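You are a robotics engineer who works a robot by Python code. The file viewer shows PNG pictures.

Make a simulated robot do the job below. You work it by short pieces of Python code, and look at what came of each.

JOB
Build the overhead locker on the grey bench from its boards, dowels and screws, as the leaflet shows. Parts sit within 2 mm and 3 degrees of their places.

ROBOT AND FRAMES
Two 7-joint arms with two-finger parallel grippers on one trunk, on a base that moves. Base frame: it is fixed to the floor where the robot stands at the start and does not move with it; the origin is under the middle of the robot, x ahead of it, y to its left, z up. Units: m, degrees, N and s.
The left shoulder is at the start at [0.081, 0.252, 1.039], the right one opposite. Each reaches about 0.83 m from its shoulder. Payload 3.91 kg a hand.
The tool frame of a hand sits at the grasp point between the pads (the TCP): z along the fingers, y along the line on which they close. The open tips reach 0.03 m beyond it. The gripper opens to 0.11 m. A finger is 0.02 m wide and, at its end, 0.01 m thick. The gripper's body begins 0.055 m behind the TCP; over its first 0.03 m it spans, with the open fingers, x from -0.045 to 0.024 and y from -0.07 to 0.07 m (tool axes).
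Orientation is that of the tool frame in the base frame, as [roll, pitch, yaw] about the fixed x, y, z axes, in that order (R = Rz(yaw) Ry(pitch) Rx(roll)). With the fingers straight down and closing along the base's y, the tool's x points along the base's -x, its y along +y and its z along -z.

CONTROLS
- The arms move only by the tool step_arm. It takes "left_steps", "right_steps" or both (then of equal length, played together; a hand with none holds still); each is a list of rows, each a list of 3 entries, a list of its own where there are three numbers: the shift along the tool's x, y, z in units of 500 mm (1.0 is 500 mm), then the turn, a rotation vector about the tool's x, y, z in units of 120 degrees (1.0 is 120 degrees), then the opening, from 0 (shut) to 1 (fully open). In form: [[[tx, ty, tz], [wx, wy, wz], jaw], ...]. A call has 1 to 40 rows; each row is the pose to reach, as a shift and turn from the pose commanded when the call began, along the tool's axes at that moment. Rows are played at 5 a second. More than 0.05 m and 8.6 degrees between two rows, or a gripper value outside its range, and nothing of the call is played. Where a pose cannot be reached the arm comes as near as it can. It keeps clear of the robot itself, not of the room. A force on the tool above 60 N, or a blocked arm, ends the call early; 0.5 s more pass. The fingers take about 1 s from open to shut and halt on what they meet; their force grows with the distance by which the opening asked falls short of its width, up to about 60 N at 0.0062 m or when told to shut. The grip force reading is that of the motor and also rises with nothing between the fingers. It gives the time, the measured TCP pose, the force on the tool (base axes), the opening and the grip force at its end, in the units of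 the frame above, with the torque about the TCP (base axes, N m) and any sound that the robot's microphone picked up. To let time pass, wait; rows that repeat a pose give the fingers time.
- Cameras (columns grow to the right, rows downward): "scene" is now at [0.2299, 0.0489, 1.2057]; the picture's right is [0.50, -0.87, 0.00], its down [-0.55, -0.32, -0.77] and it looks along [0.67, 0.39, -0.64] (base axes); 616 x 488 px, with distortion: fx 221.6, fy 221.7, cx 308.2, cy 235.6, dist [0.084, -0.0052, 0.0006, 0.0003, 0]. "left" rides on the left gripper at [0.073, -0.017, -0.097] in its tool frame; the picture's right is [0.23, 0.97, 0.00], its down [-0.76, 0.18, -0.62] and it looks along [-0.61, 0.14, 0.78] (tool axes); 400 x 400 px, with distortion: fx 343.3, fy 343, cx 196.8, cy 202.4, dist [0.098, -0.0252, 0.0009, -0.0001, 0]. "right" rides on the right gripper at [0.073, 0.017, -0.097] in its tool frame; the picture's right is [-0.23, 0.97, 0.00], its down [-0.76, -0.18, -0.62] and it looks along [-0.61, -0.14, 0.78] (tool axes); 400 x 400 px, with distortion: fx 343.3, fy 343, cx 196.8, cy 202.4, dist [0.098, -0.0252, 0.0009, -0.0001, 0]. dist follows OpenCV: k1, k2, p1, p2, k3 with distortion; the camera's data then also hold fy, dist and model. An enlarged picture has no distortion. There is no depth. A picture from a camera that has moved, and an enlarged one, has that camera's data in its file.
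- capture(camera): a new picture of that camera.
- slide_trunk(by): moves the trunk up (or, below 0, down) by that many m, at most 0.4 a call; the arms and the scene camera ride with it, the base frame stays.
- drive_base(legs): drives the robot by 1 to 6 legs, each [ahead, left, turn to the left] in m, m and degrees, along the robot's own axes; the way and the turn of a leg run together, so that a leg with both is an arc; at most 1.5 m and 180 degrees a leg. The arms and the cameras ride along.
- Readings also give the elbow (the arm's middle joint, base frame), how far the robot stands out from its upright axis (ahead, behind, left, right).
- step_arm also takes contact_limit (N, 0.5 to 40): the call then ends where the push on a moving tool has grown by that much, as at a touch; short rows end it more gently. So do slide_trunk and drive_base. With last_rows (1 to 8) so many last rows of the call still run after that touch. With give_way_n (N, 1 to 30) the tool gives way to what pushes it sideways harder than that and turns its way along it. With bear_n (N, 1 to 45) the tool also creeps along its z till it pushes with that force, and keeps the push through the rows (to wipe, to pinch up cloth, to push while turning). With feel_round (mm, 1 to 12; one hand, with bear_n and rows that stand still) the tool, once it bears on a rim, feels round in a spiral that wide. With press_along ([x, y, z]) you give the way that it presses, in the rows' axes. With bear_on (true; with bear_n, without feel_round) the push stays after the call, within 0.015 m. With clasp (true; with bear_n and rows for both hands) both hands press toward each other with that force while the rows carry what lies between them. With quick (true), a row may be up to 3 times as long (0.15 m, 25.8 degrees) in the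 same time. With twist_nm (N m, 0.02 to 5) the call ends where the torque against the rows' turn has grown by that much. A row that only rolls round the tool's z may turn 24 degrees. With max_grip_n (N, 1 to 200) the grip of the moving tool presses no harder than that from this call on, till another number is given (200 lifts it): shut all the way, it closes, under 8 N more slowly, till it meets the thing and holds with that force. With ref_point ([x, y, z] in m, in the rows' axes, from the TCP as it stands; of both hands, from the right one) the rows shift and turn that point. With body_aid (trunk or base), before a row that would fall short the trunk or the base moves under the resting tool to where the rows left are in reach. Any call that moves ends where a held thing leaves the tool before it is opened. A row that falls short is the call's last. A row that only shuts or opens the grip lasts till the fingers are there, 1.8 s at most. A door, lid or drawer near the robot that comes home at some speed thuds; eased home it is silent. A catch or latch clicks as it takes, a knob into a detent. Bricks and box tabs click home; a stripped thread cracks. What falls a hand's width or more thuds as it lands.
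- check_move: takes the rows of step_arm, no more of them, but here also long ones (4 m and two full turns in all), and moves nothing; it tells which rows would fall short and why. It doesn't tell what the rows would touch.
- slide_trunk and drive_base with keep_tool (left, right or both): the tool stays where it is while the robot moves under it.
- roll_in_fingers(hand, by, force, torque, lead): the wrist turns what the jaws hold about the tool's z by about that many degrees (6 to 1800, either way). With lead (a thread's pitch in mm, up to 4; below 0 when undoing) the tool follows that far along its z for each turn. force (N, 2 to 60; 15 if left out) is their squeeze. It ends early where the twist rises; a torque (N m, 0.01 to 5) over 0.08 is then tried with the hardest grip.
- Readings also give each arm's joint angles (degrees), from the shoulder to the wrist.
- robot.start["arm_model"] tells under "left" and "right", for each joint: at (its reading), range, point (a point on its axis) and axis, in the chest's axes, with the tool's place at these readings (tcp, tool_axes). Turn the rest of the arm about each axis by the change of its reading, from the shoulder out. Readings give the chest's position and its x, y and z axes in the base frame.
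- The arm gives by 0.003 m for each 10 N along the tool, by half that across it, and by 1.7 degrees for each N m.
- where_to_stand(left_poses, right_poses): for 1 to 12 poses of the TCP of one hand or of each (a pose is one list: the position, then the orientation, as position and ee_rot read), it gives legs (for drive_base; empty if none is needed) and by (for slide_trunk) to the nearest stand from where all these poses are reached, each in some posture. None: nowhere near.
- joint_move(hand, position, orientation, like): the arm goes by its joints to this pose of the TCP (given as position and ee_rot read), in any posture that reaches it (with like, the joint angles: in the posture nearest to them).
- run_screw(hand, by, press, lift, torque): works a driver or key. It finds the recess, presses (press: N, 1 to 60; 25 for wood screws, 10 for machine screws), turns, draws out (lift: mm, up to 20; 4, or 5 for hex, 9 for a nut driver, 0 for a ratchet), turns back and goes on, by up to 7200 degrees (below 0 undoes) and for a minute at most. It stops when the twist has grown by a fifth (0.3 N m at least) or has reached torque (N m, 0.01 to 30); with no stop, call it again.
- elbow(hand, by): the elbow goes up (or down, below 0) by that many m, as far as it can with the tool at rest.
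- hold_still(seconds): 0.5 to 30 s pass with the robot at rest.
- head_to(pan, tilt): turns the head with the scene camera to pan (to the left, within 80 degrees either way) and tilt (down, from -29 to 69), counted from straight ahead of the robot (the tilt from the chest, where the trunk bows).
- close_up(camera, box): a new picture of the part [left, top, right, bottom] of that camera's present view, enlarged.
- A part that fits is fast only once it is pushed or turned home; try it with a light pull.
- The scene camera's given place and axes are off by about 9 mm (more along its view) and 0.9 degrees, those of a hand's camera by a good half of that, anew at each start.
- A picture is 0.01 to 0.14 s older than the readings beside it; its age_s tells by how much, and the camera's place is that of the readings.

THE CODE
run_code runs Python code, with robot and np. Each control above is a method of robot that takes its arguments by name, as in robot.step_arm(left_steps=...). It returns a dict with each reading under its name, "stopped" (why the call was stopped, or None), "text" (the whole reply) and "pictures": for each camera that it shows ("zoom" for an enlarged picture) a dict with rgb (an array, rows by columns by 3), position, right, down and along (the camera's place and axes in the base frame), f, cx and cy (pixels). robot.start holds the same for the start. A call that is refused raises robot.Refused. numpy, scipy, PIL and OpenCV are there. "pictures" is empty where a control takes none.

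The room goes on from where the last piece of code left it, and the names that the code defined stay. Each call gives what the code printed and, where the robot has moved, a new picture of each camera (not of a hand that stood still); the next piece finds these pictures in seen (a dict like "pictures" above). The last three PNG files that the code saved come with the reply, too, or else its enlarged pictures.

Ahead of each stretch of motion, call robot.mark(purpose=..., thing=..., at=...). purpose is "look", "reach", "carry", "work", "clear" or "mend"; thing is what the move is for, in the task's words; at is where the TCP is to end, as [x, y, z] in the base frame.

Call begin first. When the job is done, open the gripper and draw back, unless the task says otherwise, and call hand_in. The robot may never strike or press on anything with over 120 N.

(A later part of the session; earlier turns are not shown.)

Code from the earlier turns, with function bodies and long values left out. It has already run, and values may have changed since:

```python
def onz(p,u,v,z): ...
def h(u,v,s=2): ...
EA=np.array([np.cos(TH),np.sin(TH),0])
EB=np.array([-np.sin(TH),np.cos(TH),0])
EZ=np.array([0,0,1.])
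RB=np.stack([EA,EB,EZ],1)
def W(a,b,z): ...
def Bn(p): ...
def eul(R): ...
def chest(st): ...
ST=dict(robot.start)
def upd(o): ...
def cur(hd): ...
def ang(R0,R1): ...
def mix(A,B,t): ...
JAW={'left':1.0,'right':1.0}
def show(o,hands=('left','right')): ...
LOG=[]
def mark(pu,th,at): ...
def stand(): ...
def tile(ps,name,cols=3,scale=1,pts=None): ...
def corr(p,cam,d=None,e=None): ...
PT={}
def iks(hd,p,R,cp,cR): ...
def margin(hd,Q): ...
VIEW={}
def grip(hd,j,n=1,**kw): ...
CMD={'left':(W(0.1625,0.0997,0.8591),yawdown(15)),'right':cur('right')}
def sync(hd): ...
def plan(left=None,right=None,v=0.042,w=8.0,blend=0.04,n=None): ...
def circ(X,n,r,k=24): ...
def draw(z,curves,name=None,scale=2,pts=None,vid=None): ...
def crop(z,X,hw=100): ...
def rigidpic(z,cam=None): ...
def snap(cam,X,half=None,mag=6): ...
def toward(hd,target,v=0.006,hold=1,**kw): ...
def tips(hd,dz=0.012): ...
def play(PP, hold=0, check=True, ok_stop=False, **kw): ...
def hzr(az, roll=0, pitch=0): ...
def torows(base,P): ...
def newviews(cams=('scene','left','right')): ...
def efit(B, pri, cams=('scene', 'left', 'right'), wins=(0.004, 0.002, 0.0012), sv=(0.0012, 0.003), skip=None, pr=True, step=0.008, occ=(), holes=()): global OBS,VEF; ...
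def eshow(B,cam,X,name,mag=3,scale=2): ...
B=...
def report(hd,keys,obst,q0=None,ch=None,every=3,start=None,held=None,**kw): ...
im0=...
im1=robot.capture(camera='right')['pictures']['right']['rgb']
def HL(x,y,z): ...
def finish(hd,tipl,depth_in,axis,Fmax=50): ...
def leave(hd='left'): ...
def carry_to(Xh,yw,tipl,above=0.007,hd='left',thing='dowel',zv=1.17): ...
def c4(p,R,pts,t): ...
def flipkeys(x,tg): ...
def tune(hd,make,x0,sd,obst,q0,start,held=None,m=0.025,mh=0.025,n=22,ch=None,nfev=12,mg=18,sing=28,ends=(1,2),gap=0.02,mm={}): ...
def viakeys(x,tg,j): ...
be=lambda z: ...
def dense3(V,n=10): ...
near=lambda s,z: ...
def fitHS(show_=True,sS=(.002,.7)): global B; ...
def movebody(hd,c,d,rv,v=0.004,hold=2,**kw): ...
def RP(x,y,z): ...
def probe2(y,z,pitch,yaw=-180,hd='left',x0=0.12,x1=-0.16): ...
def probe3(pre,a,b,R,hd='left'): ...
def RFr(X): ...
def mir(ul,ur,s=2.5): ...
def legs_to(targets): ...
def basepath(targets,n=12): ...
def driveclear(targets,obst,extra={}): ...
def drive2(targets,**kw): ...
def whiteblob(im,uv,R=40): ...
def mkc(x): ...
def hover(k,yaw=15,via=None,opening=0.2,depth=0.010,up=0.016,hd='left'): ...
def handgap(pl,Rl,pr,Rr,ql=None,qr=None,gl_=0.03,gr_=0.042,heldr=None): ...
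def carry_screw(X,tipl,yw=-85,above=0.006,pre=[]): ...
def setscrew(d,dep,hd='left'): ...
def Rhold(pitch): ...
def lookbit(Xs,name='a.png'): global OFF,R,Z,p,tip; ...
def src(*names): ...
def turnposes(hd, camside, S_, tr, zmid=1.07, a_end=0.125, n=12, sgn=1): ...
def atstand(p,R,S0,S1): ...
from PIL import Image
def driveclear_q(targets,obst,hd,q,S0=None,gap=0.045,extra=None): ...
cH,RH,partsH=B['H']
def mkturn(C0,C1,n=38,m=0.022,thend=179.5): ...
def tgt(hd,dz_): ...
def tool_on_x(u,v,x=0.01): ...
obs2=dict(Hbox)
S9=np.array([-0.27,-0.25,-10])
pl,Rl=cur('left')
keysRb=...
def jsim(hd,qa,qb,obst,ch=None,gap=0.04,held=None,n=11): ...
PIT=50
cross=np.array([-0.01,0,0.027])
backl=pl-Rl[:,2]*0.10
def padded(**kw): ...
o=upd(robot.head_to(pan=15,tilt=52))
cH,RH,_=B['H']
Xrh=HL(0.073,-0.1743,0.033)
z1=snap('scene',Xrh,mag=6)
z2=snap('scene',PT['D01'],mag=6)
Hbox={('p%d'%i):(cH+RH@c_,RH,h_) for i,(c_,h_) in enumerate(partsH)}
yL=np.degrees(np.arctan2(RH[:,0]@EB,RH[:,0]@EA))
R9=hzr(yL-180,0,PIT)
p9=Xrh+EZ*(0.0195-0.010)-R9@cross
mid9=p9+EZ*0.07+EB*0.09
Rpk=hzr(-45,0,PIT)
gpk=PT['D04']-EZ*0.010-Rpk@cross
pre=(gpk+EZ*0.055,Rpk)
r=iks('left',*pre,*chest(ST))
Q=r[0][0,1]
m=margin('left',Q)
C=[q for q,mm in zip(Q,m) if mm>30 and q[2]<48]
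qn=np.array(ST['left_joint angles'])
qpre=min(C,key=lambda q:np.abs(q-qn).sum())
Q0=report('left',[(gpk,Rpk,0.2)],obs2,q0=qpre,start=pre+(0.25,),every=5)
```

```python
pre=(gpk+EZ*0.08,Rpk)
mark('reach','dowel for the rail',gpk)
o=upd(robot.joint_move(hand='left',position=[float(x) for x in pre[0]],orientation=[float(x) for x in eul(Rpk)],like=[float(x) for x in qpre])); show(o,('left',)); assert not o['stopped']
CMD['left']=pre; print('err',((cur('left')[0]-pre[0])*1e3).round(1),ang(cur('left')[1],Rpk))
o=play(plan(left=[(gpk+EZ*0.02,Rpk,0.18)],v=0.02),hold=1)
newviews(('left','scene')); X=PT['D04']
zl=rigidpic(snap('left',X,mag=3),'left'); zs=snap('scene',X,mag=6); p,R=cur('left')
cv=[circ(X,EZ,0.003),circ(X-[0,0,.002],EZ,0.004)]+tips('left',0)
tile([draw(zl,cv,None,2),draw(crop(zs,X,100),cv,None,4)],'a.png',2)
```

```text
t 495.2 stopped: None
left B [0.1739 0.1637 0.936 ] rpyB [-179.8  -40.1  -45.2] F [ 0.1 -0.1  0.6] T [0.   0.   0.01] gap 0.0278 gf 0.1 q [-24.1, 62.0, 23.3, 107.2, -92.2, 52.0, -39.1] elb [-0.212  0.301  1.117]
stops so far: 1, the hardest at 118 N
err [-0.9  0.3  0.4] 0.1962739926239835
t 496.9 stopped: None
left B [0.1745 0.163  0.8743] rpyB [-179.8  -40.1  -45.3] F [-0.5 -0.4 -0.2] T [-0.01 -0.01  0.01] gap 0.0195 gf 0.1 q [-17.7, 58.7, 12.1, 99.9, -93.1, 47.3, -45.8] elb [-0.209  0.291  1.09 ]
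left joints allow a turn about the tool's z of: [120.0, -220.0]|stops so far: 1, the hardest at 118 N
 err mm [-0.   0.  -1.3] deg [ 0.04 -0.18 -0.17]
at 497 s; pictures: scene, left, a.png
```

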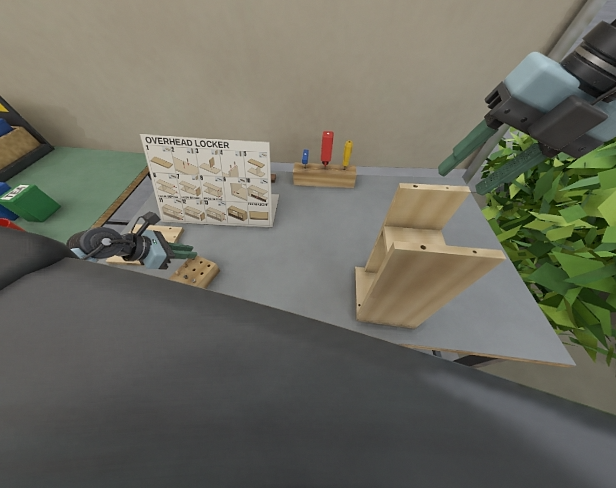

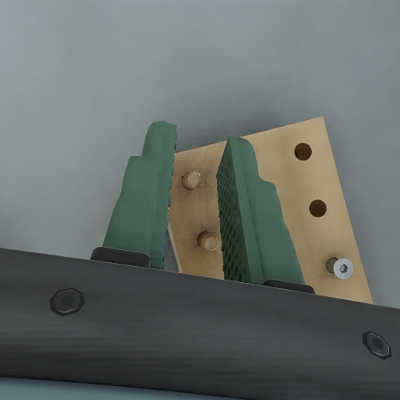

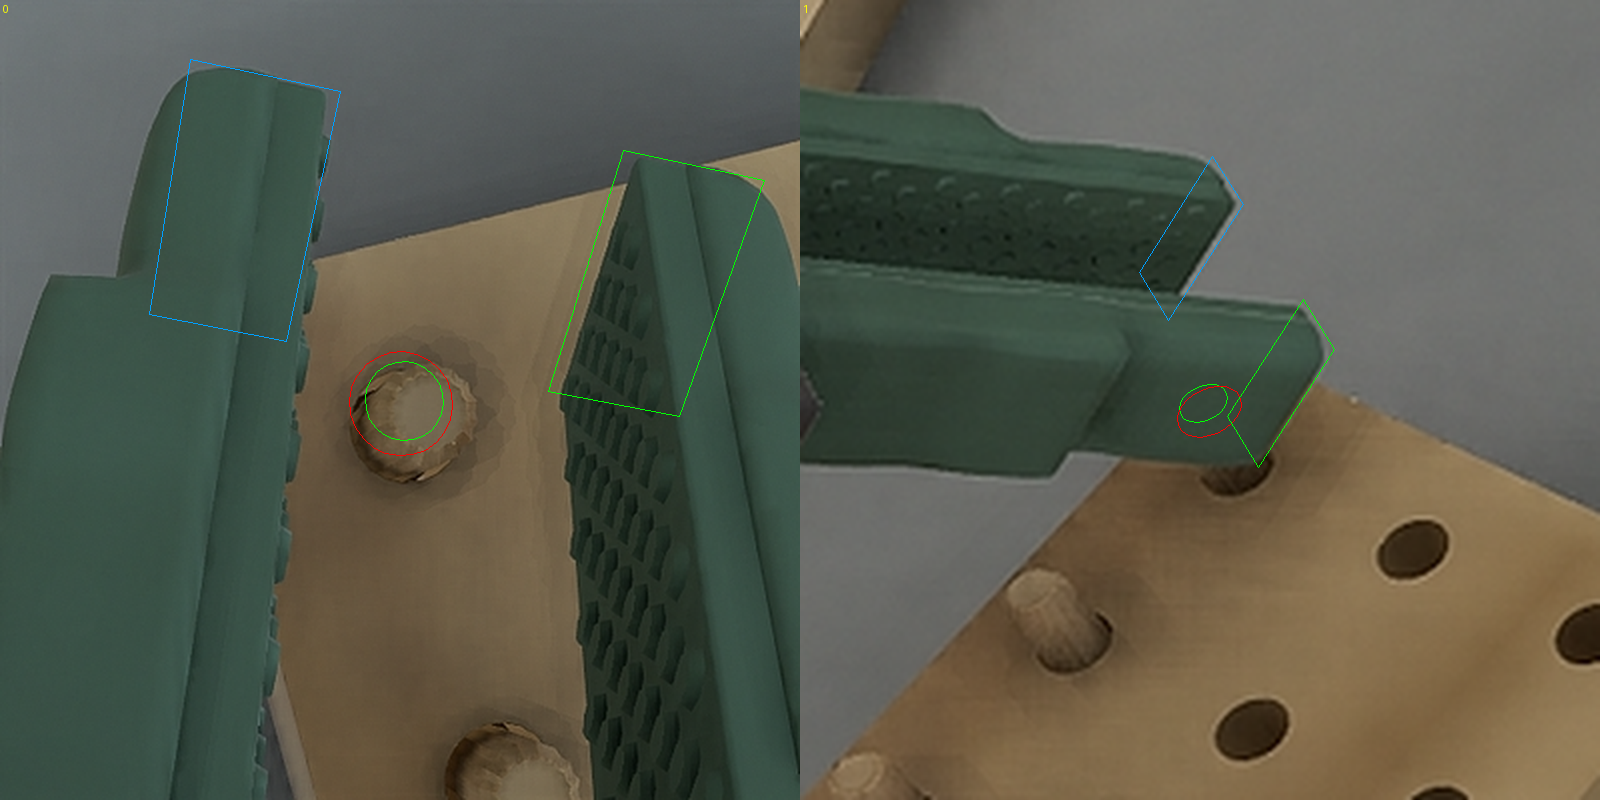

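```python
q=corr(zl,'left'); T=onz(q,*h(425,411,2),0.8388); Bs=onz(q,*h(406,426,2),0.825); print(Bn(T).round(4),Bn(Bs).round(4),'lean in tool-heading/lateral',((T-Bs)@np.c_[np.cross(Rpk[:,1],EZ),Rpk[:,1]]*1e3).round(2))
g=T-EZ*0.010-Rpk@(cross-np.array([0,0,0.0005]))
o=toward('left',g,v=0.007,hold=1); assert not o['stopped']
o=grip('left',0,max_grip_n=200); assert not o['stopped'] and 0.005<o['left_finger_gap']<0.010
p,R=cur('left'); topl=R.T@(T-p); topl[1]=0; axl=R.T@(-EZ); print(topl.round(4),axl.round(3))
```

```text
[0.1799 0.1553 0.8388] [0.1797 0.1551 0.825 ] lean in tool-heading/lateral [ 0.05 -0.23]
t 498.4 stopped: None
left B [0.1734 0.1625 0.8566] rpyB [-179.8  -40.1  -45.3] F [-0.8 -0.2  1.2] T [-0.01  0.01  0.  ] gap 0.0195 gf 0.1 q [-16.2, 57.3, 9.7, 97.9, -93.5, 46.3, -47.7] elb [-0.209  0.285  1.082]
left joints allow a turn about the tool's z of: [120.0, -220.0]|stops so far: 1, the hardest at 118 N
 err mm [ 0.1  0.7 -0.2] deg [ 0.04 -0.18 -0.17]
   left over [-0.2 -0.6 -1.1]
t 499.0 stopped: None
left B [0.1733 0.1625 0.8565] rpyB [-179.8  -40.1  -45.3] F [ 0.1 -0.4  0.4] T [ 0.02 -0.    0.  ] gap 0.0059 gf 60.3 q [-16.2, 57.3, 9.7, 97.9, -93.5, 46.3, -47.7] elb [-0.209  0.285  1.082]
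left joints allow a turn about the tool's z of: [120.0, -220.0]|stops so far: 1, the hardest at 118 N
[-0.0039  0.      0.0198] [-0.644  0.003  0.765]
at 499 s; pictures: scene, left
```

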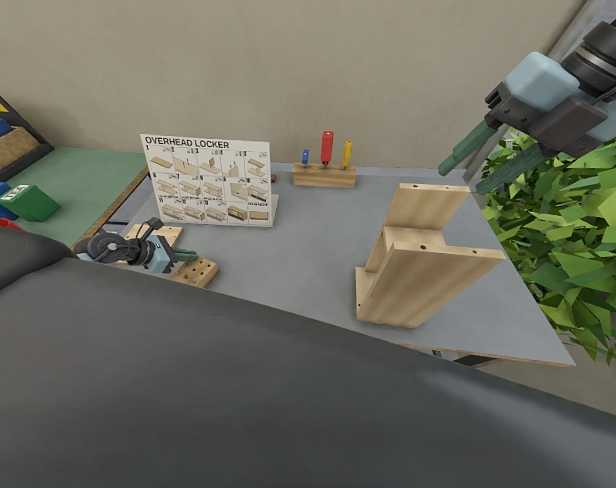

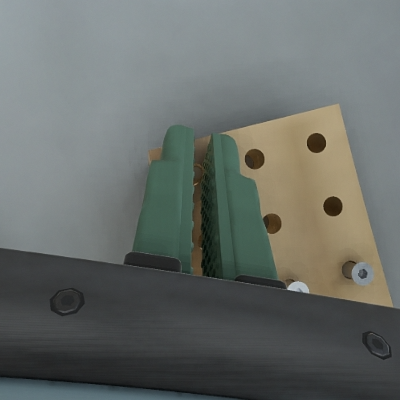

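```python
tipl=topl+axl*0.030
tg=Xrh+EZ*0.008-R9@tipl+EA*0.001
keys=[(CMD['left'][0]+EZ*0.055,Rpk,0,0.025),(tg+EZ*0.045+EB*0.09,R9,0,0.05),(tg+EZ*0.008+EB*0.02,R9,0,0.01),(tg,R9,0)]
report('left',keys,obs2,every=0,held=np.array([tipl]))
mark('carry','dowel into the left side (rail hole)',tg)
PP=plan(left=keys); P=PP['left']; PP['left']=P[:-1]+[mix(P[-2],P[-1],0.6),mix(P[-2],P[-1],0.9),P[-1]]
o=play(PP,hold=1)
newviews(); Bx=efit({'H':B['H']},{'H':([.0015,.0015,.0005],[.1,.1,.3])},wins=(0.003,0.0016,0.001)); B.update(Bx); Xrh=HL(0.073,-0.1743,0.033)
p,R=cur('left'); zl=rigidpic(snap('left',p+R@topl,mag=4),'left'); zs=snap('scene',Xrh,mag=6)
cv=[circ(Xrh,EZ,0.004),circ(p+R@topl,EZ,0.003),circ(p+R@tipl,EZ,0.004)]
tile([draw(zl,cv,None,2),draw(crop(zs,Xrh,100),cv,None,4)],'a.png',2); eshow(Bx,'left',None,'b.png',1,2); print(((Xrh-(p+R@tipl))@RB*1e3).round(1))
```

```text
rows 17 margin 29.0 maxstep 7.0 maxerr 0.0 {'p0': (0.002, 15), 'p1': (0.018, 16), 'p3': (0.029, 16), 'bench': (0.044, 16), 'block': (-0.002, 0), 'held-p0': (0.026, 15), 'held-p3': (0.008, 16), 'held-bench': (0.023, 16), 'held-block': (-0.02, 0)}
t 503.3 stopped: None
left B [ 0.0878 -0.3628  0.8493] rpyB [-179.9  -39.8  -91.3] F [-0.2 -1.2  0.2] T [ 0.   -0.03  0.  ] gap 0.0059 gf 59.6 q [30.5, 12.8, -49.8, 97.8, -135.0, 67.2, -30.9] elb [-0.066  0.025  0.96 ]
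left joints allow a turn about the tool's z of: [240.0, -90.0]|stops so far: 1, the hardest at 118 N
 err mm [ 0.  -0.2 -0.9] deg [ 0.2  -0.08 -0.05]
H moved [0.3 0.6 0. ] [0.01 0.02 0.06] -> [ 0.0522 -0.4438  0.9688] [89.95  0.04 88.87] sd [0.86 0.87 0.44]
n {'scene': 316, 'left': 0, 'right': 56} med res mm 0.134 grow -0.16 {'scene': ([-0.5, -0.3, -0.3], [0.06, -0.11, -0.09]), 'left': ([0.0, 0.0, 0.0], [-0.0, 0.0, -0.0]), 'right': ([0.2, -0.1, 0.0], [-0.12, 0.14, 0.0])}
[-0.8  0.7 -7.1]
at 503 s; pictures: scene, left, a.png, b.png
```

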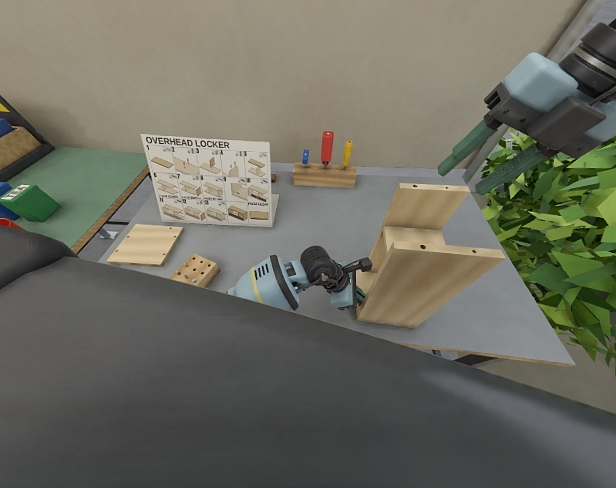

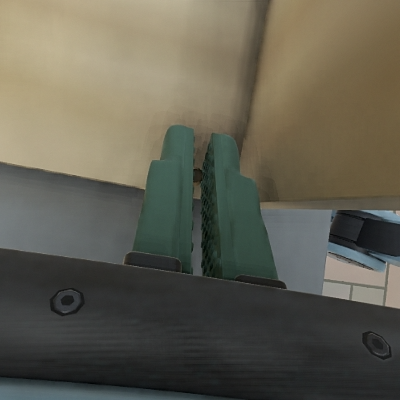

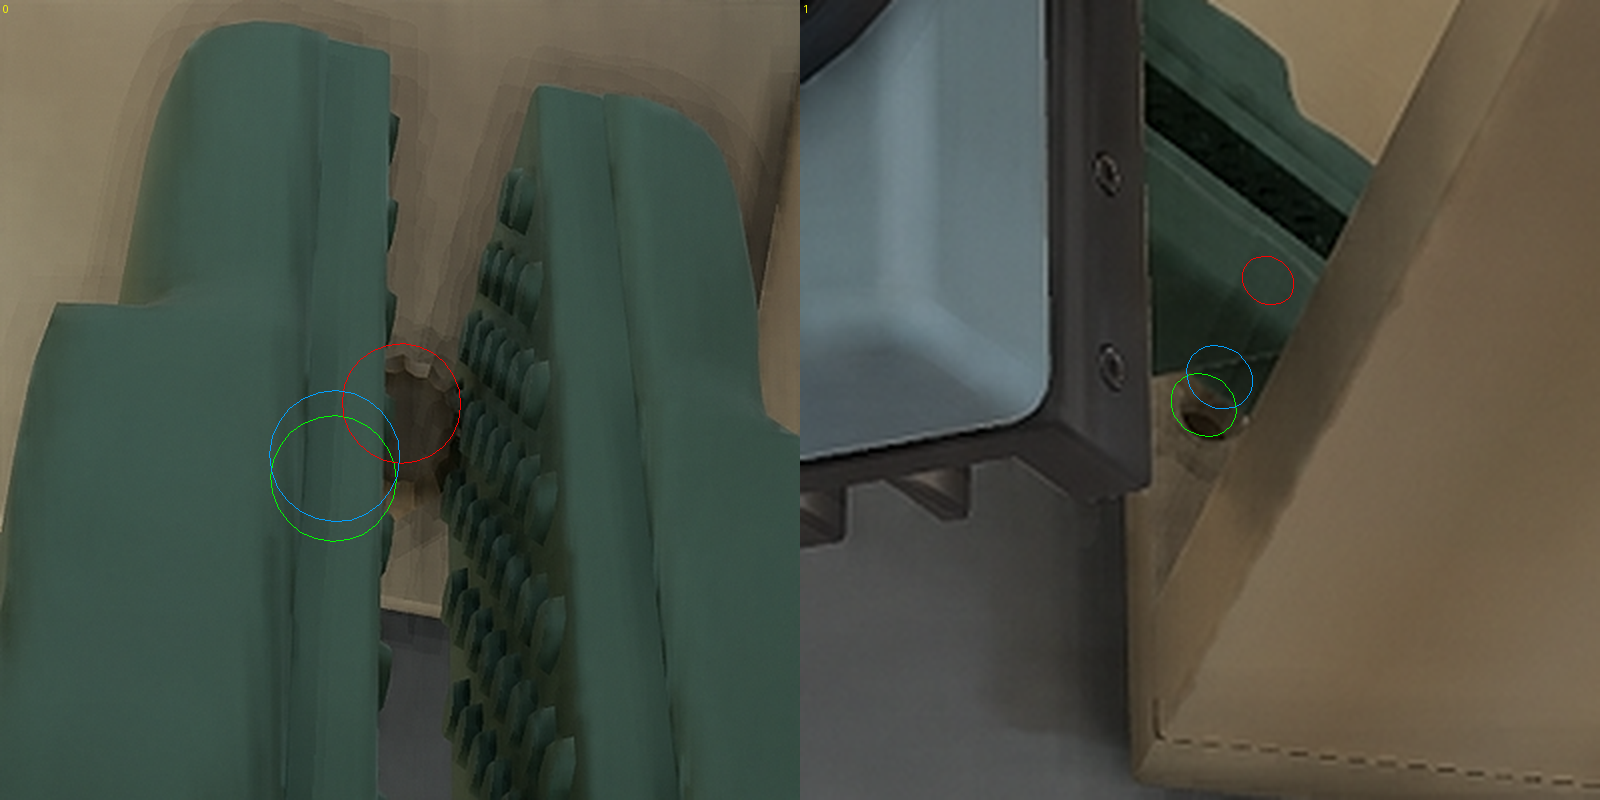

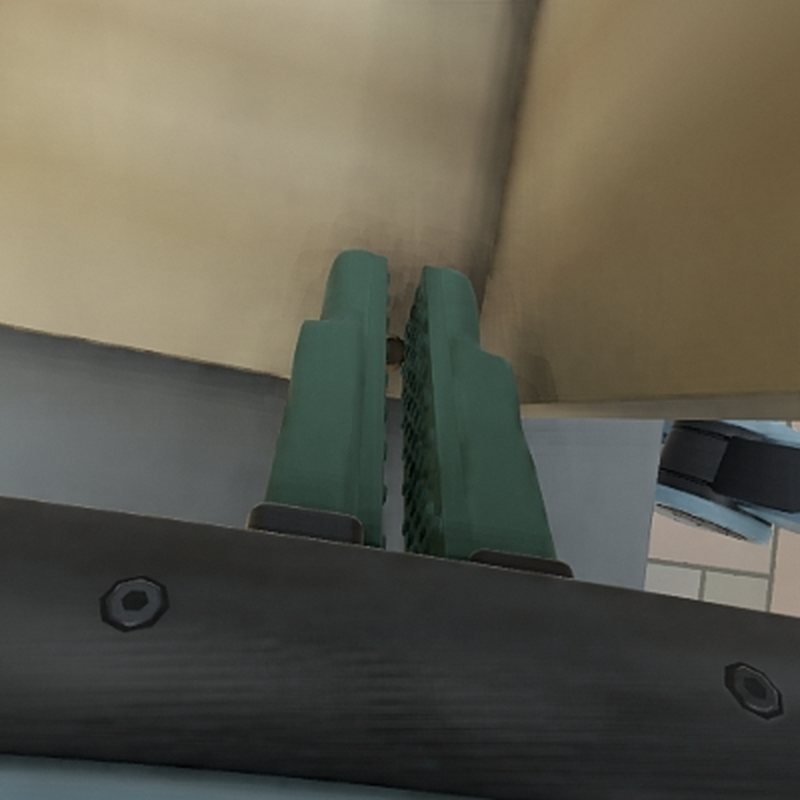

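```python
q=corr(zl,'left'); zt=(p+R@topl)[2]
Tt=onz(q,*h(408,420,2),zt); E1=onz(q,*h(410,613,2),Xrh[2]-0.0003); print('top',Bn(Tt).round(4),'edge',Bn(E1).round(4))
v=corr(rigidpic(VIEW['left'],'left') if False else VIEW['left'],'left')
# front edge of the side and inner corner with the bottom, from the whole hand picture
loc=lambda X:(B['H'][1].T@(X-B['H'][0])*1e3).round(2)
print('top local',loc(Tt),'edge local',loc(E1),'model top',loc(p+R@topl))
for X0 in (HL(0.08,-0.1743,0.008),HL(0.08,-0.1743,0.07)):
    z=rigidpic(snap('left',X0,mag=5),'left')
    cvs=[np.array([HL(0.08,-0.1743,0.008),HL(0.08,-0.1743,0.16)]),np.array([HL(0.08,-0.1743,0.008),HL(0.08,-0.05,0.008)]),np.array([HL(0.08,-0.1743,0.008),HL(0.0,-0.1743,0.008)]),np.array([HL(0.08,-0.19,-0.008),HL(0.08,-0.05,-0.008)])]
    globals()['im%d'%int(X0[2]*0+loc(X0)[2]>20)]=draw(z,cvs,None,2)
zs2=crop(zs,Xrh,33); im2=Image.fromarray(np.clip(zs2['rgb']*2.2,0,255).astype(np.uint8)).resize((800,800),Image.BICUBIC)
zs3=dict(zs2); zs3['rgb']=np.clip(zs2['rgb']*2.2,0,255).astype(np.uint8)
tile([im0,im1],'a.png',2); tile([{'rgb':np.array(im2)},draw(zs3,cv,None,800/66)],'b.png',2)
```

```text
top [ 0.0872 -0.3717  0.8316] edge [ 0.0806 -0.3639  0.7942]
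top local [  72.89 -137.23   33.47] edge local [  80.53 -174.59   26.67] model top [  72.12 -137.24   33.93]
at 503 s; pictures: a.png, b.png
```

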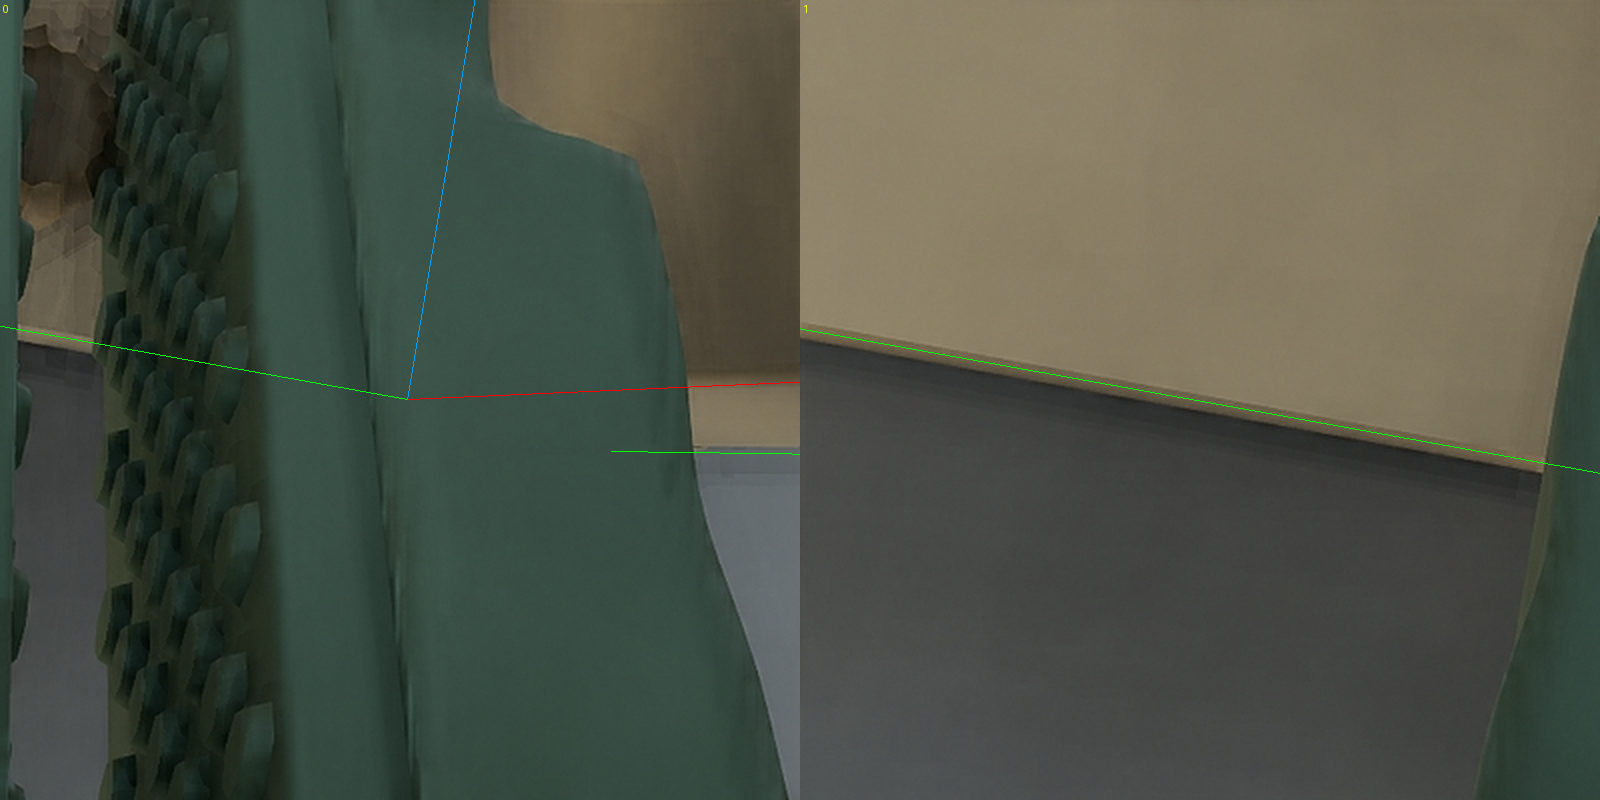

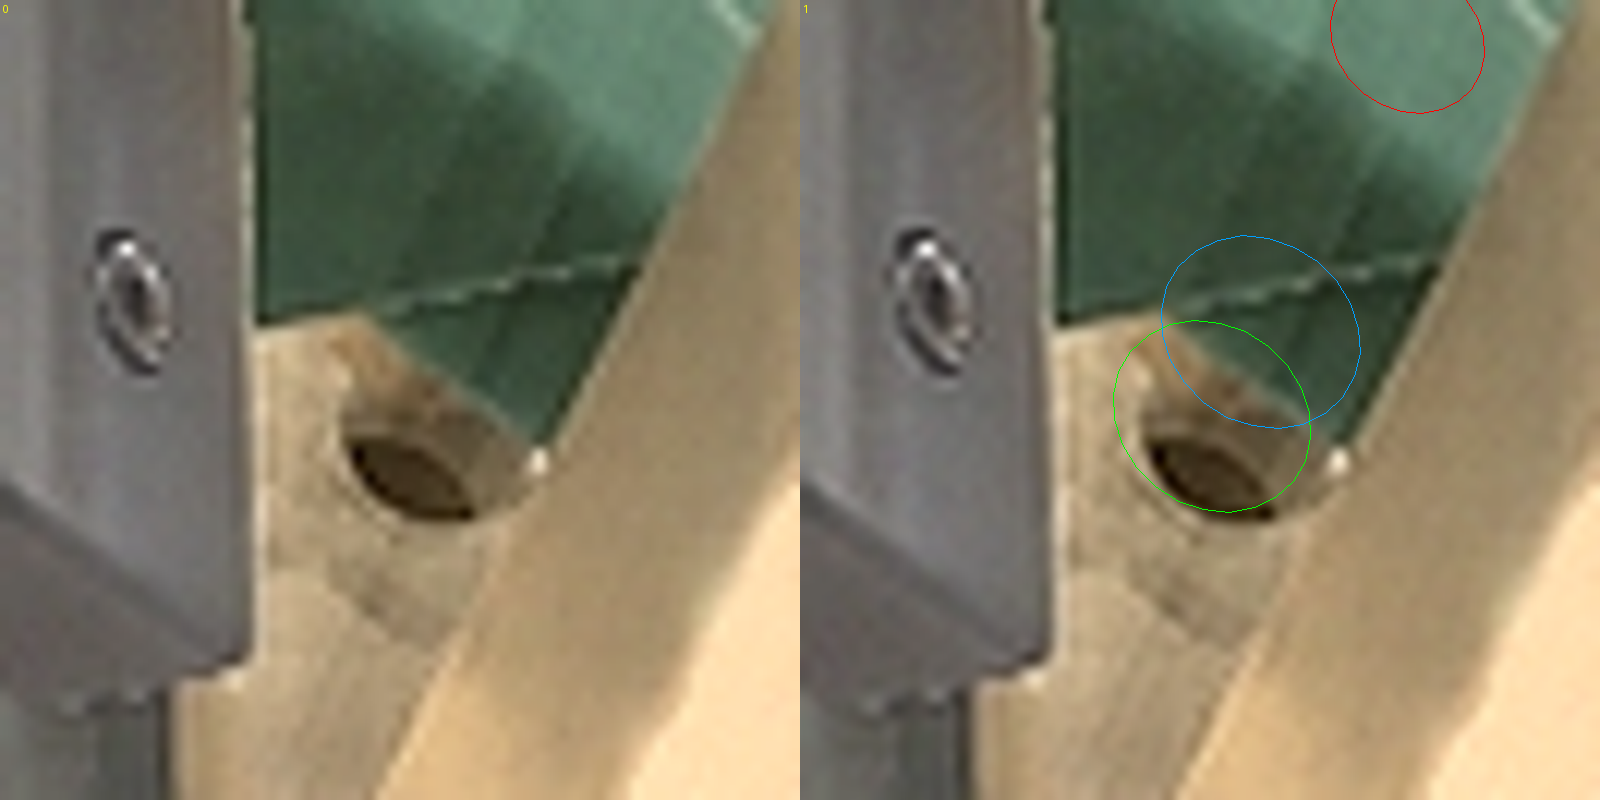

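```python
mark('work','press the dowel into the left side',cur('left')[0]-EZ*0.0176)
p0=cur('left')[0].copy(); d=-EB*0.0005-EA*0.0004; mouth=p0+d-EZ*0.0071
def rp():
    F=np.array(ST['left_contact_force']); e=cur('left')[0]-mouth; print('  in %.1f mm'%(-e[2]*1e3),'lat',((e*[1,1,0])@RB*1e3).round(1),'F',(F@RB).round(1),'T',(np.array(ST['left_torque'])@RB).round(2),'gap',ST['left_finger_gap']); return -e[2],F,e*[1,1,0]
def go(hd,t,v,hold=1,**kw):
    P=plan(**{hd:[(t,None)]},v=v)[hd]; o=upd(robot.step_arm(**{hd+'_steps':torows(CMD[hd],P+[P[-1]]*hold)},**kw)); CMD[hd]=P[-1][:2]; LOG.append({k:v for k,v in o.items() if k!='pictures'})
    if o['stopped']: sync(hd); raise RuntimeError(o['stopped'])
    return o
go('left',CMD['left'][0]+d-EZ*0.0048,0.004,hold=1); x,F,e=rp()
go('left',CMD['left'][0]-0.8*e-EZ*(-x+0.005),0.003); x,F,e=rp()
```

```text
in -4.1 mm lat [-1.1 -0.4  0. ] F [ 0.4 -0.3  0. ] T [ 0.03  0.01 -0.03] gap 0.0059
  in 0.3 mm lat [-0.8 -0.9  0. ] F [-1.   1.3 13.5] T [-0.02  0.01  0.  ] gap 0.0059
at 506 s; pictures: scene, left
```

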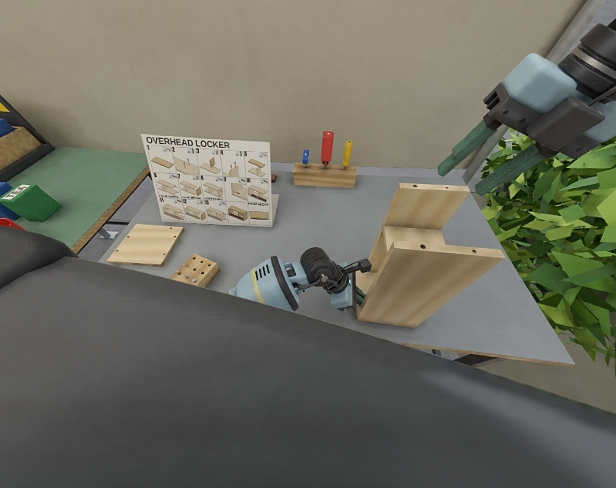

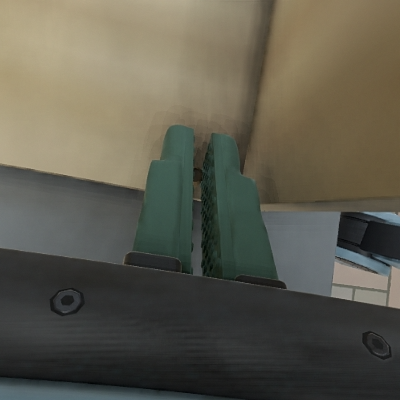

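```python
def look9():
    global zl,p,R
    newviews(('left','scene')); p,R=cur('left'); zl=rigidpic(snap('left',p+R@topl,mag=4),'left'); zs=crop(snap('scene',Xrh,mag=6),Xrh,50); zs['rgb']=np.clip(zs['rgb']*2.0,0,255).astype(np.uint8)
    cv=[circ(Xrh,EZ,0.004),circ(p+R@topl,EZ,0.003),np.array([HL(0.08,-0.1743,0.008),HL(0.08,-0.1743,0.16)])]
    tile([draw(zl,cv,None,2),draw(zs,cv[:1],None,8)],'a.png',2); print('model top',loc(p+R@topl))
look9()
```

```text
model top [  70.57 -144.55   32.86]
at 506 s; pictures: a.png
```

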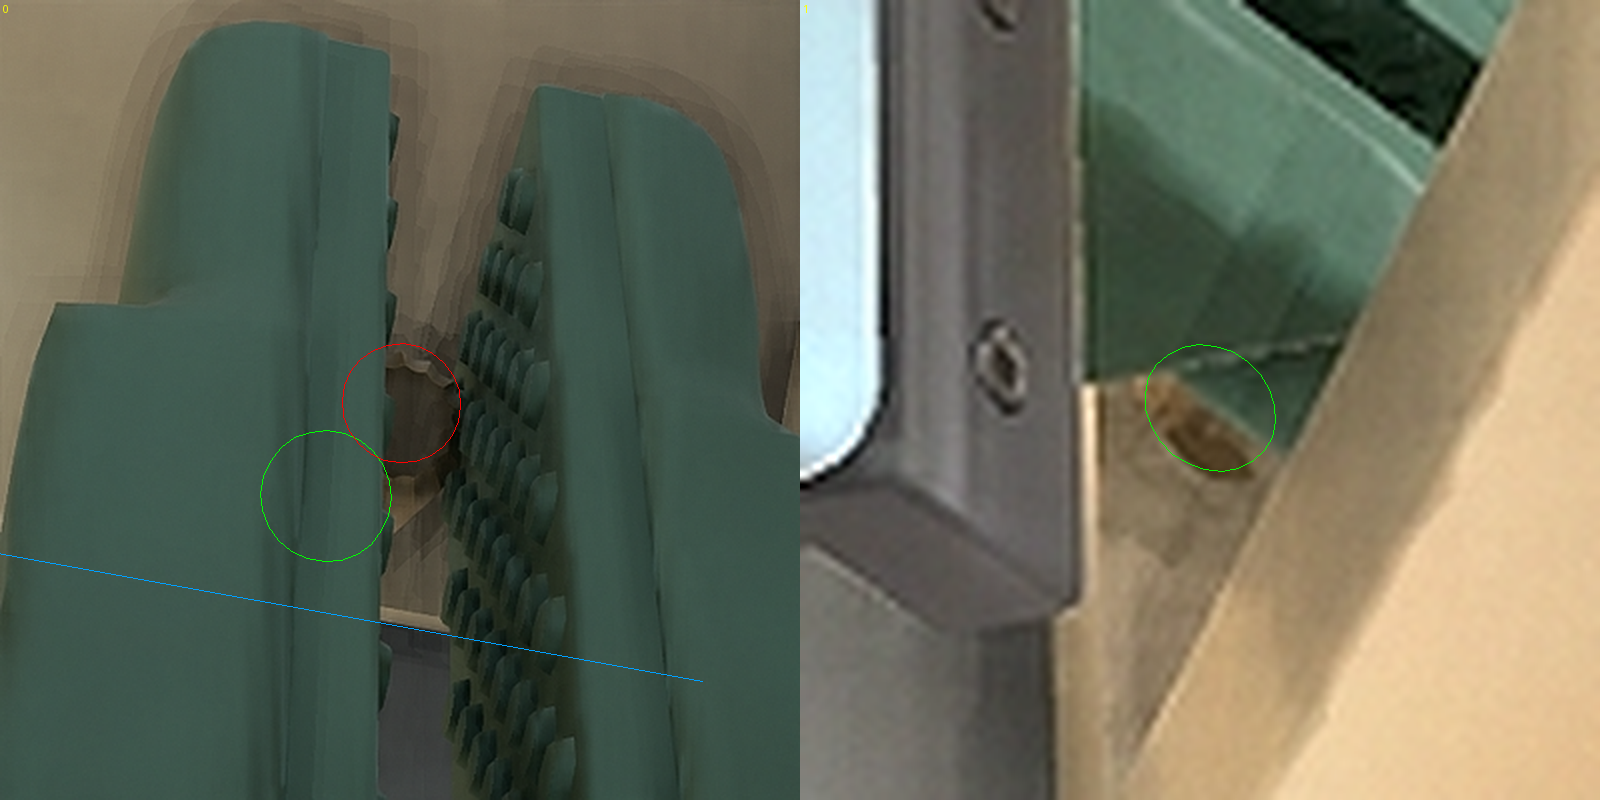

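```python
mouth=cur('left')[0]+EB*0.0016+EA*0.0004+EZ*0.0003
go('left',CMD['left'][0]+EZ*0.004+EB*0.0008+EA*0.0003,0.004,hold=1); x,F,e=rp()
go('left',CMD['left'][0]-0.9*e+EB*0.0003-EZ*0.0045,0.003); x,F,e=rp()
```

```text
in 0.3 mm lat [-0.2 -1.7  0. ] F [-1.1 -2.9  4.5] T [-0.17  0.01 -0.03] gap 0.0059
  in 0.4 mm lat [-0.3 -1.1  0. ] F [-1.9 -3.7 13.8] T [-0.23  0.04 -0.03] gap 0.0059
at 507 s; pictures: scene
```

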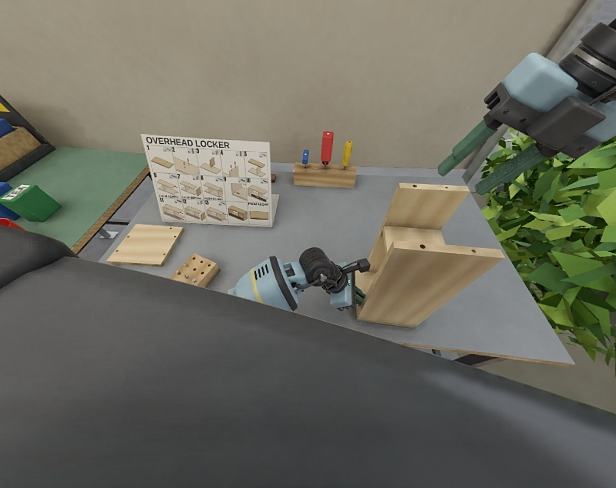

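```python
go('left',np.r_[(CMD['left'][0]-EB*0.0012-EA*0.0003)[:2],mouth[2]+0.0018],0.004,hold=2); x,F,e=rp(); look9()
```

```text
in -1.3 mm lat [1.7 2.1 0. ] F [-0.2  0.1  0.1] T [-0.    0.03  0.02] gap 0.0059
model top [  74.37 -143.     34.87]
at 508 s; pictures: scene, a.png
```

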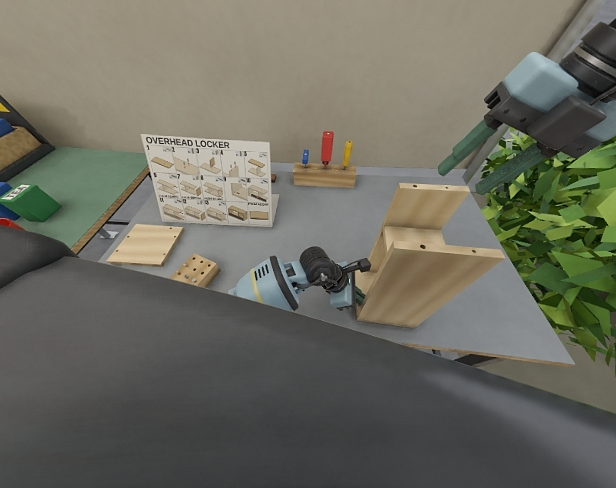

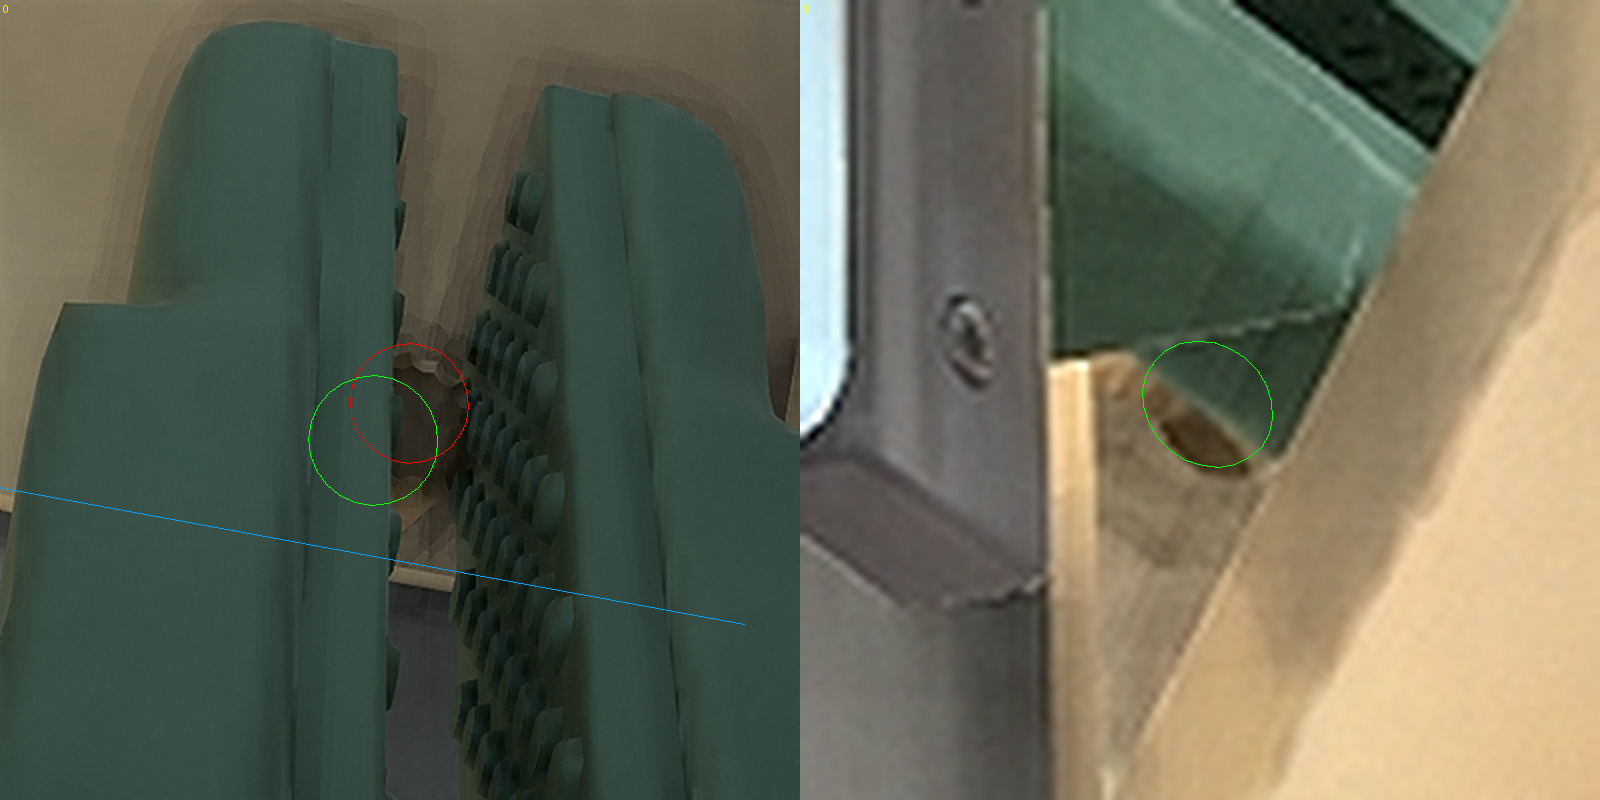

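```python
ims=[]
for X0 in (HL(0.045,-0.1743,0.008),HL(0.0,-0.1743,0.008)):
    z=rigidpic(snap('left',X0,mag=5),'left'); z['rgb']=np.clip(z['rgb']*2.2,0,255).astype(np.uint8)
    cvs=[np.array([HL(x,-0.1743,0.008+dz_) for x in (0.08,0.052)]) for dz_ in(0,)]+[np.array([HL(x,-0.1743,0.008) for x in (0.036,0.01)]),np.array([HL(x,-0.1743,0.008) for x in (-0.008,-0.04)])]
    ims.append(draw(z,cvs,None,2)); globals()['zc%d'%len(ims)]=z
tile(ims,'a.png',2)
zs=crop(snap('scene',Xrh,mag=6),Xrh,25); zs['rgb']=np.clip(zs['rgb']*2.4,0,255).astype(np.uint8)
Image.fromarray(zs['rgb']).resize((800,800),Image.BICUBIC).save('b.png')
```

```text
at 508 s; pictures: a.png, b.png
```

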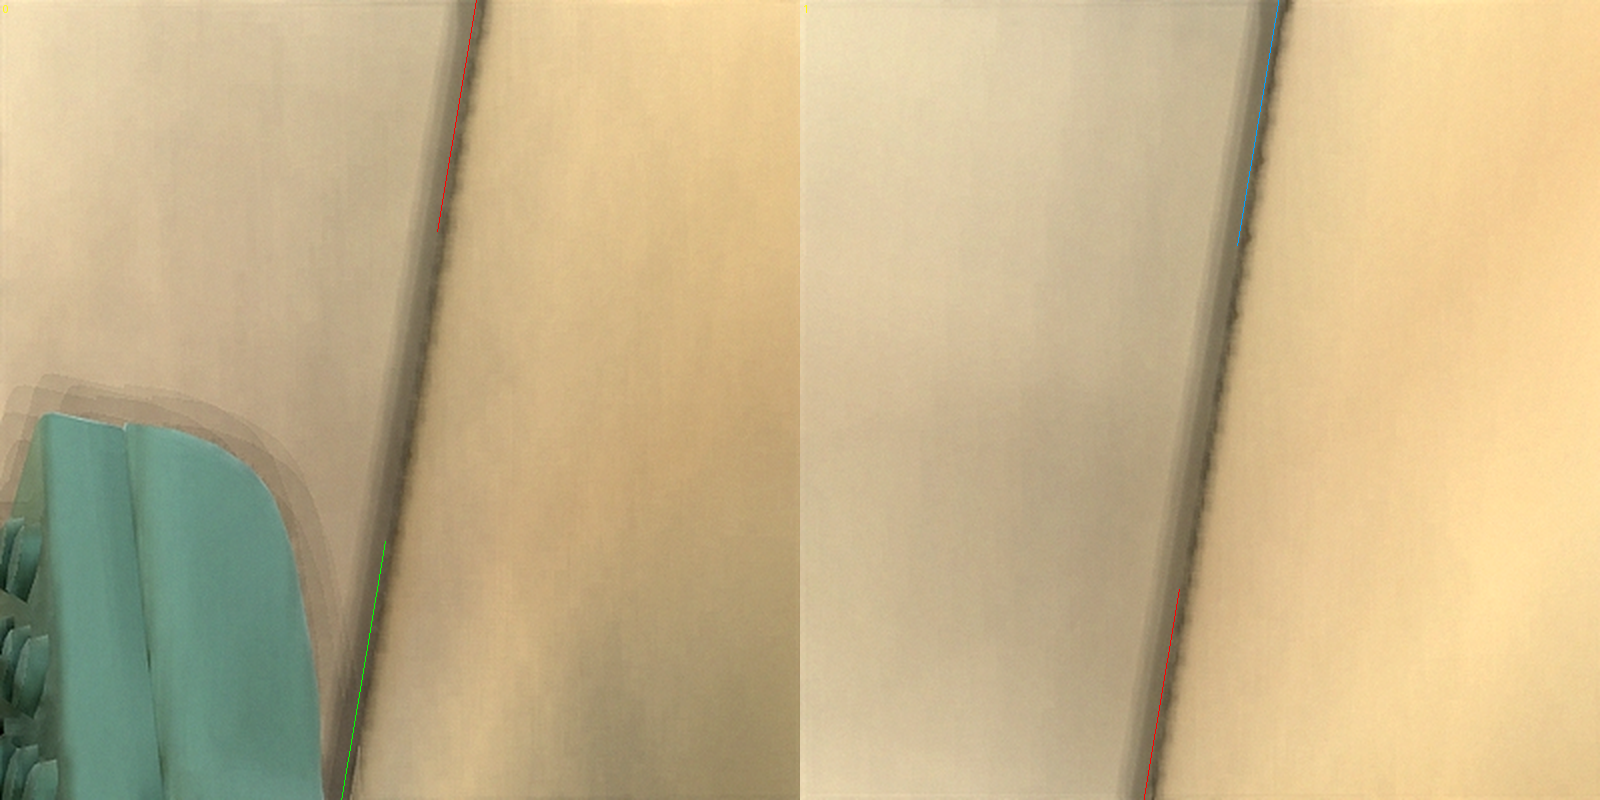

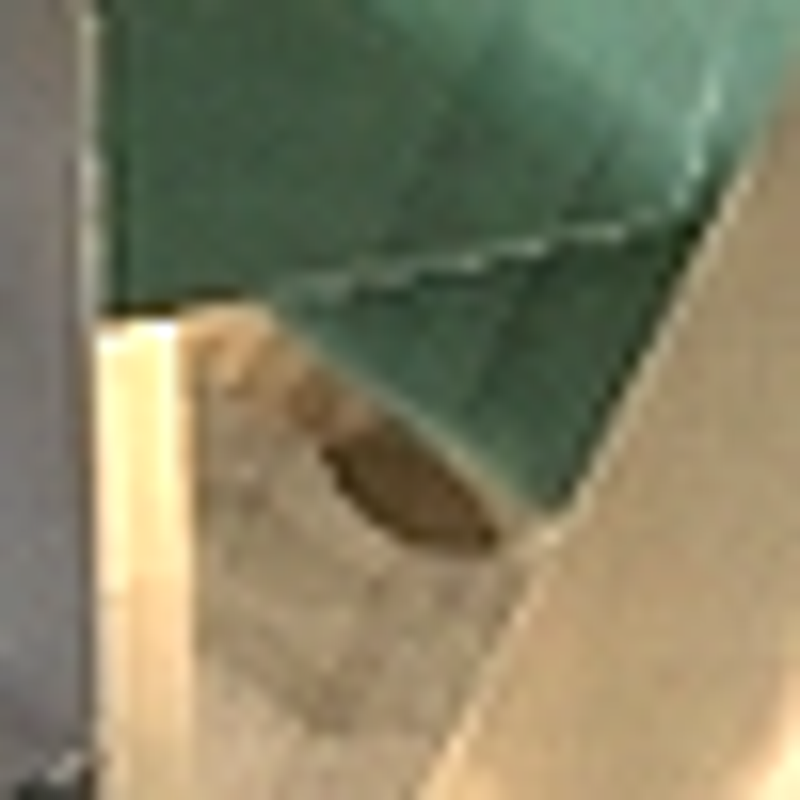

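```python
z=rigidpic(snap('left',p+R@(topl+axl*0.012),mag=6),'left'); z=crop(z,p+R@(topl+axl*0.012),100); z['rgb']=np.clip(z['rgb']*2.6,0,255).astype(np.uint8)
Tt=p+R@topl+EB*0.00075-EA*0.00046
ims=[draw(z,[],None,4),draw(z,[circ(Tt-EZ*0.001,EZ,0.004),circ(Tt-EZ*0.029,EZ,0.004),circ(Tt-EZ*0.029+EB*0.0025,EZ,0.004)],None,4)]
tile(ims,'a.png',2)
zs=crop(snap('scene',Xrh,mag=6),Xrh,25); zs['rgb']=np.clip(zs['rgb']*2.4,0,255).astype(np.uint8); sh=-EB*0.0009-EA*0.0007
tile([draw(zs,[circ(Xrh+sh,EZ,0.004),circ(Tt+sh-EZ*0.029,EZ,0.004),circ(Tt+sh-EZ*0.029+EB*0.0025,EZ,0.004)],None,16)],'b.png',1)
zr=rigidpic(snap('right',Tt,mag=6),'right') if snap('right',Tt,mag=6) is not None else None
if zr is not None: draw(zr,[circ(Xrh,EZ,0.004)],'c.png',2)
```

```text
at 508 s; pictures: a.png, b.png, c.png
```

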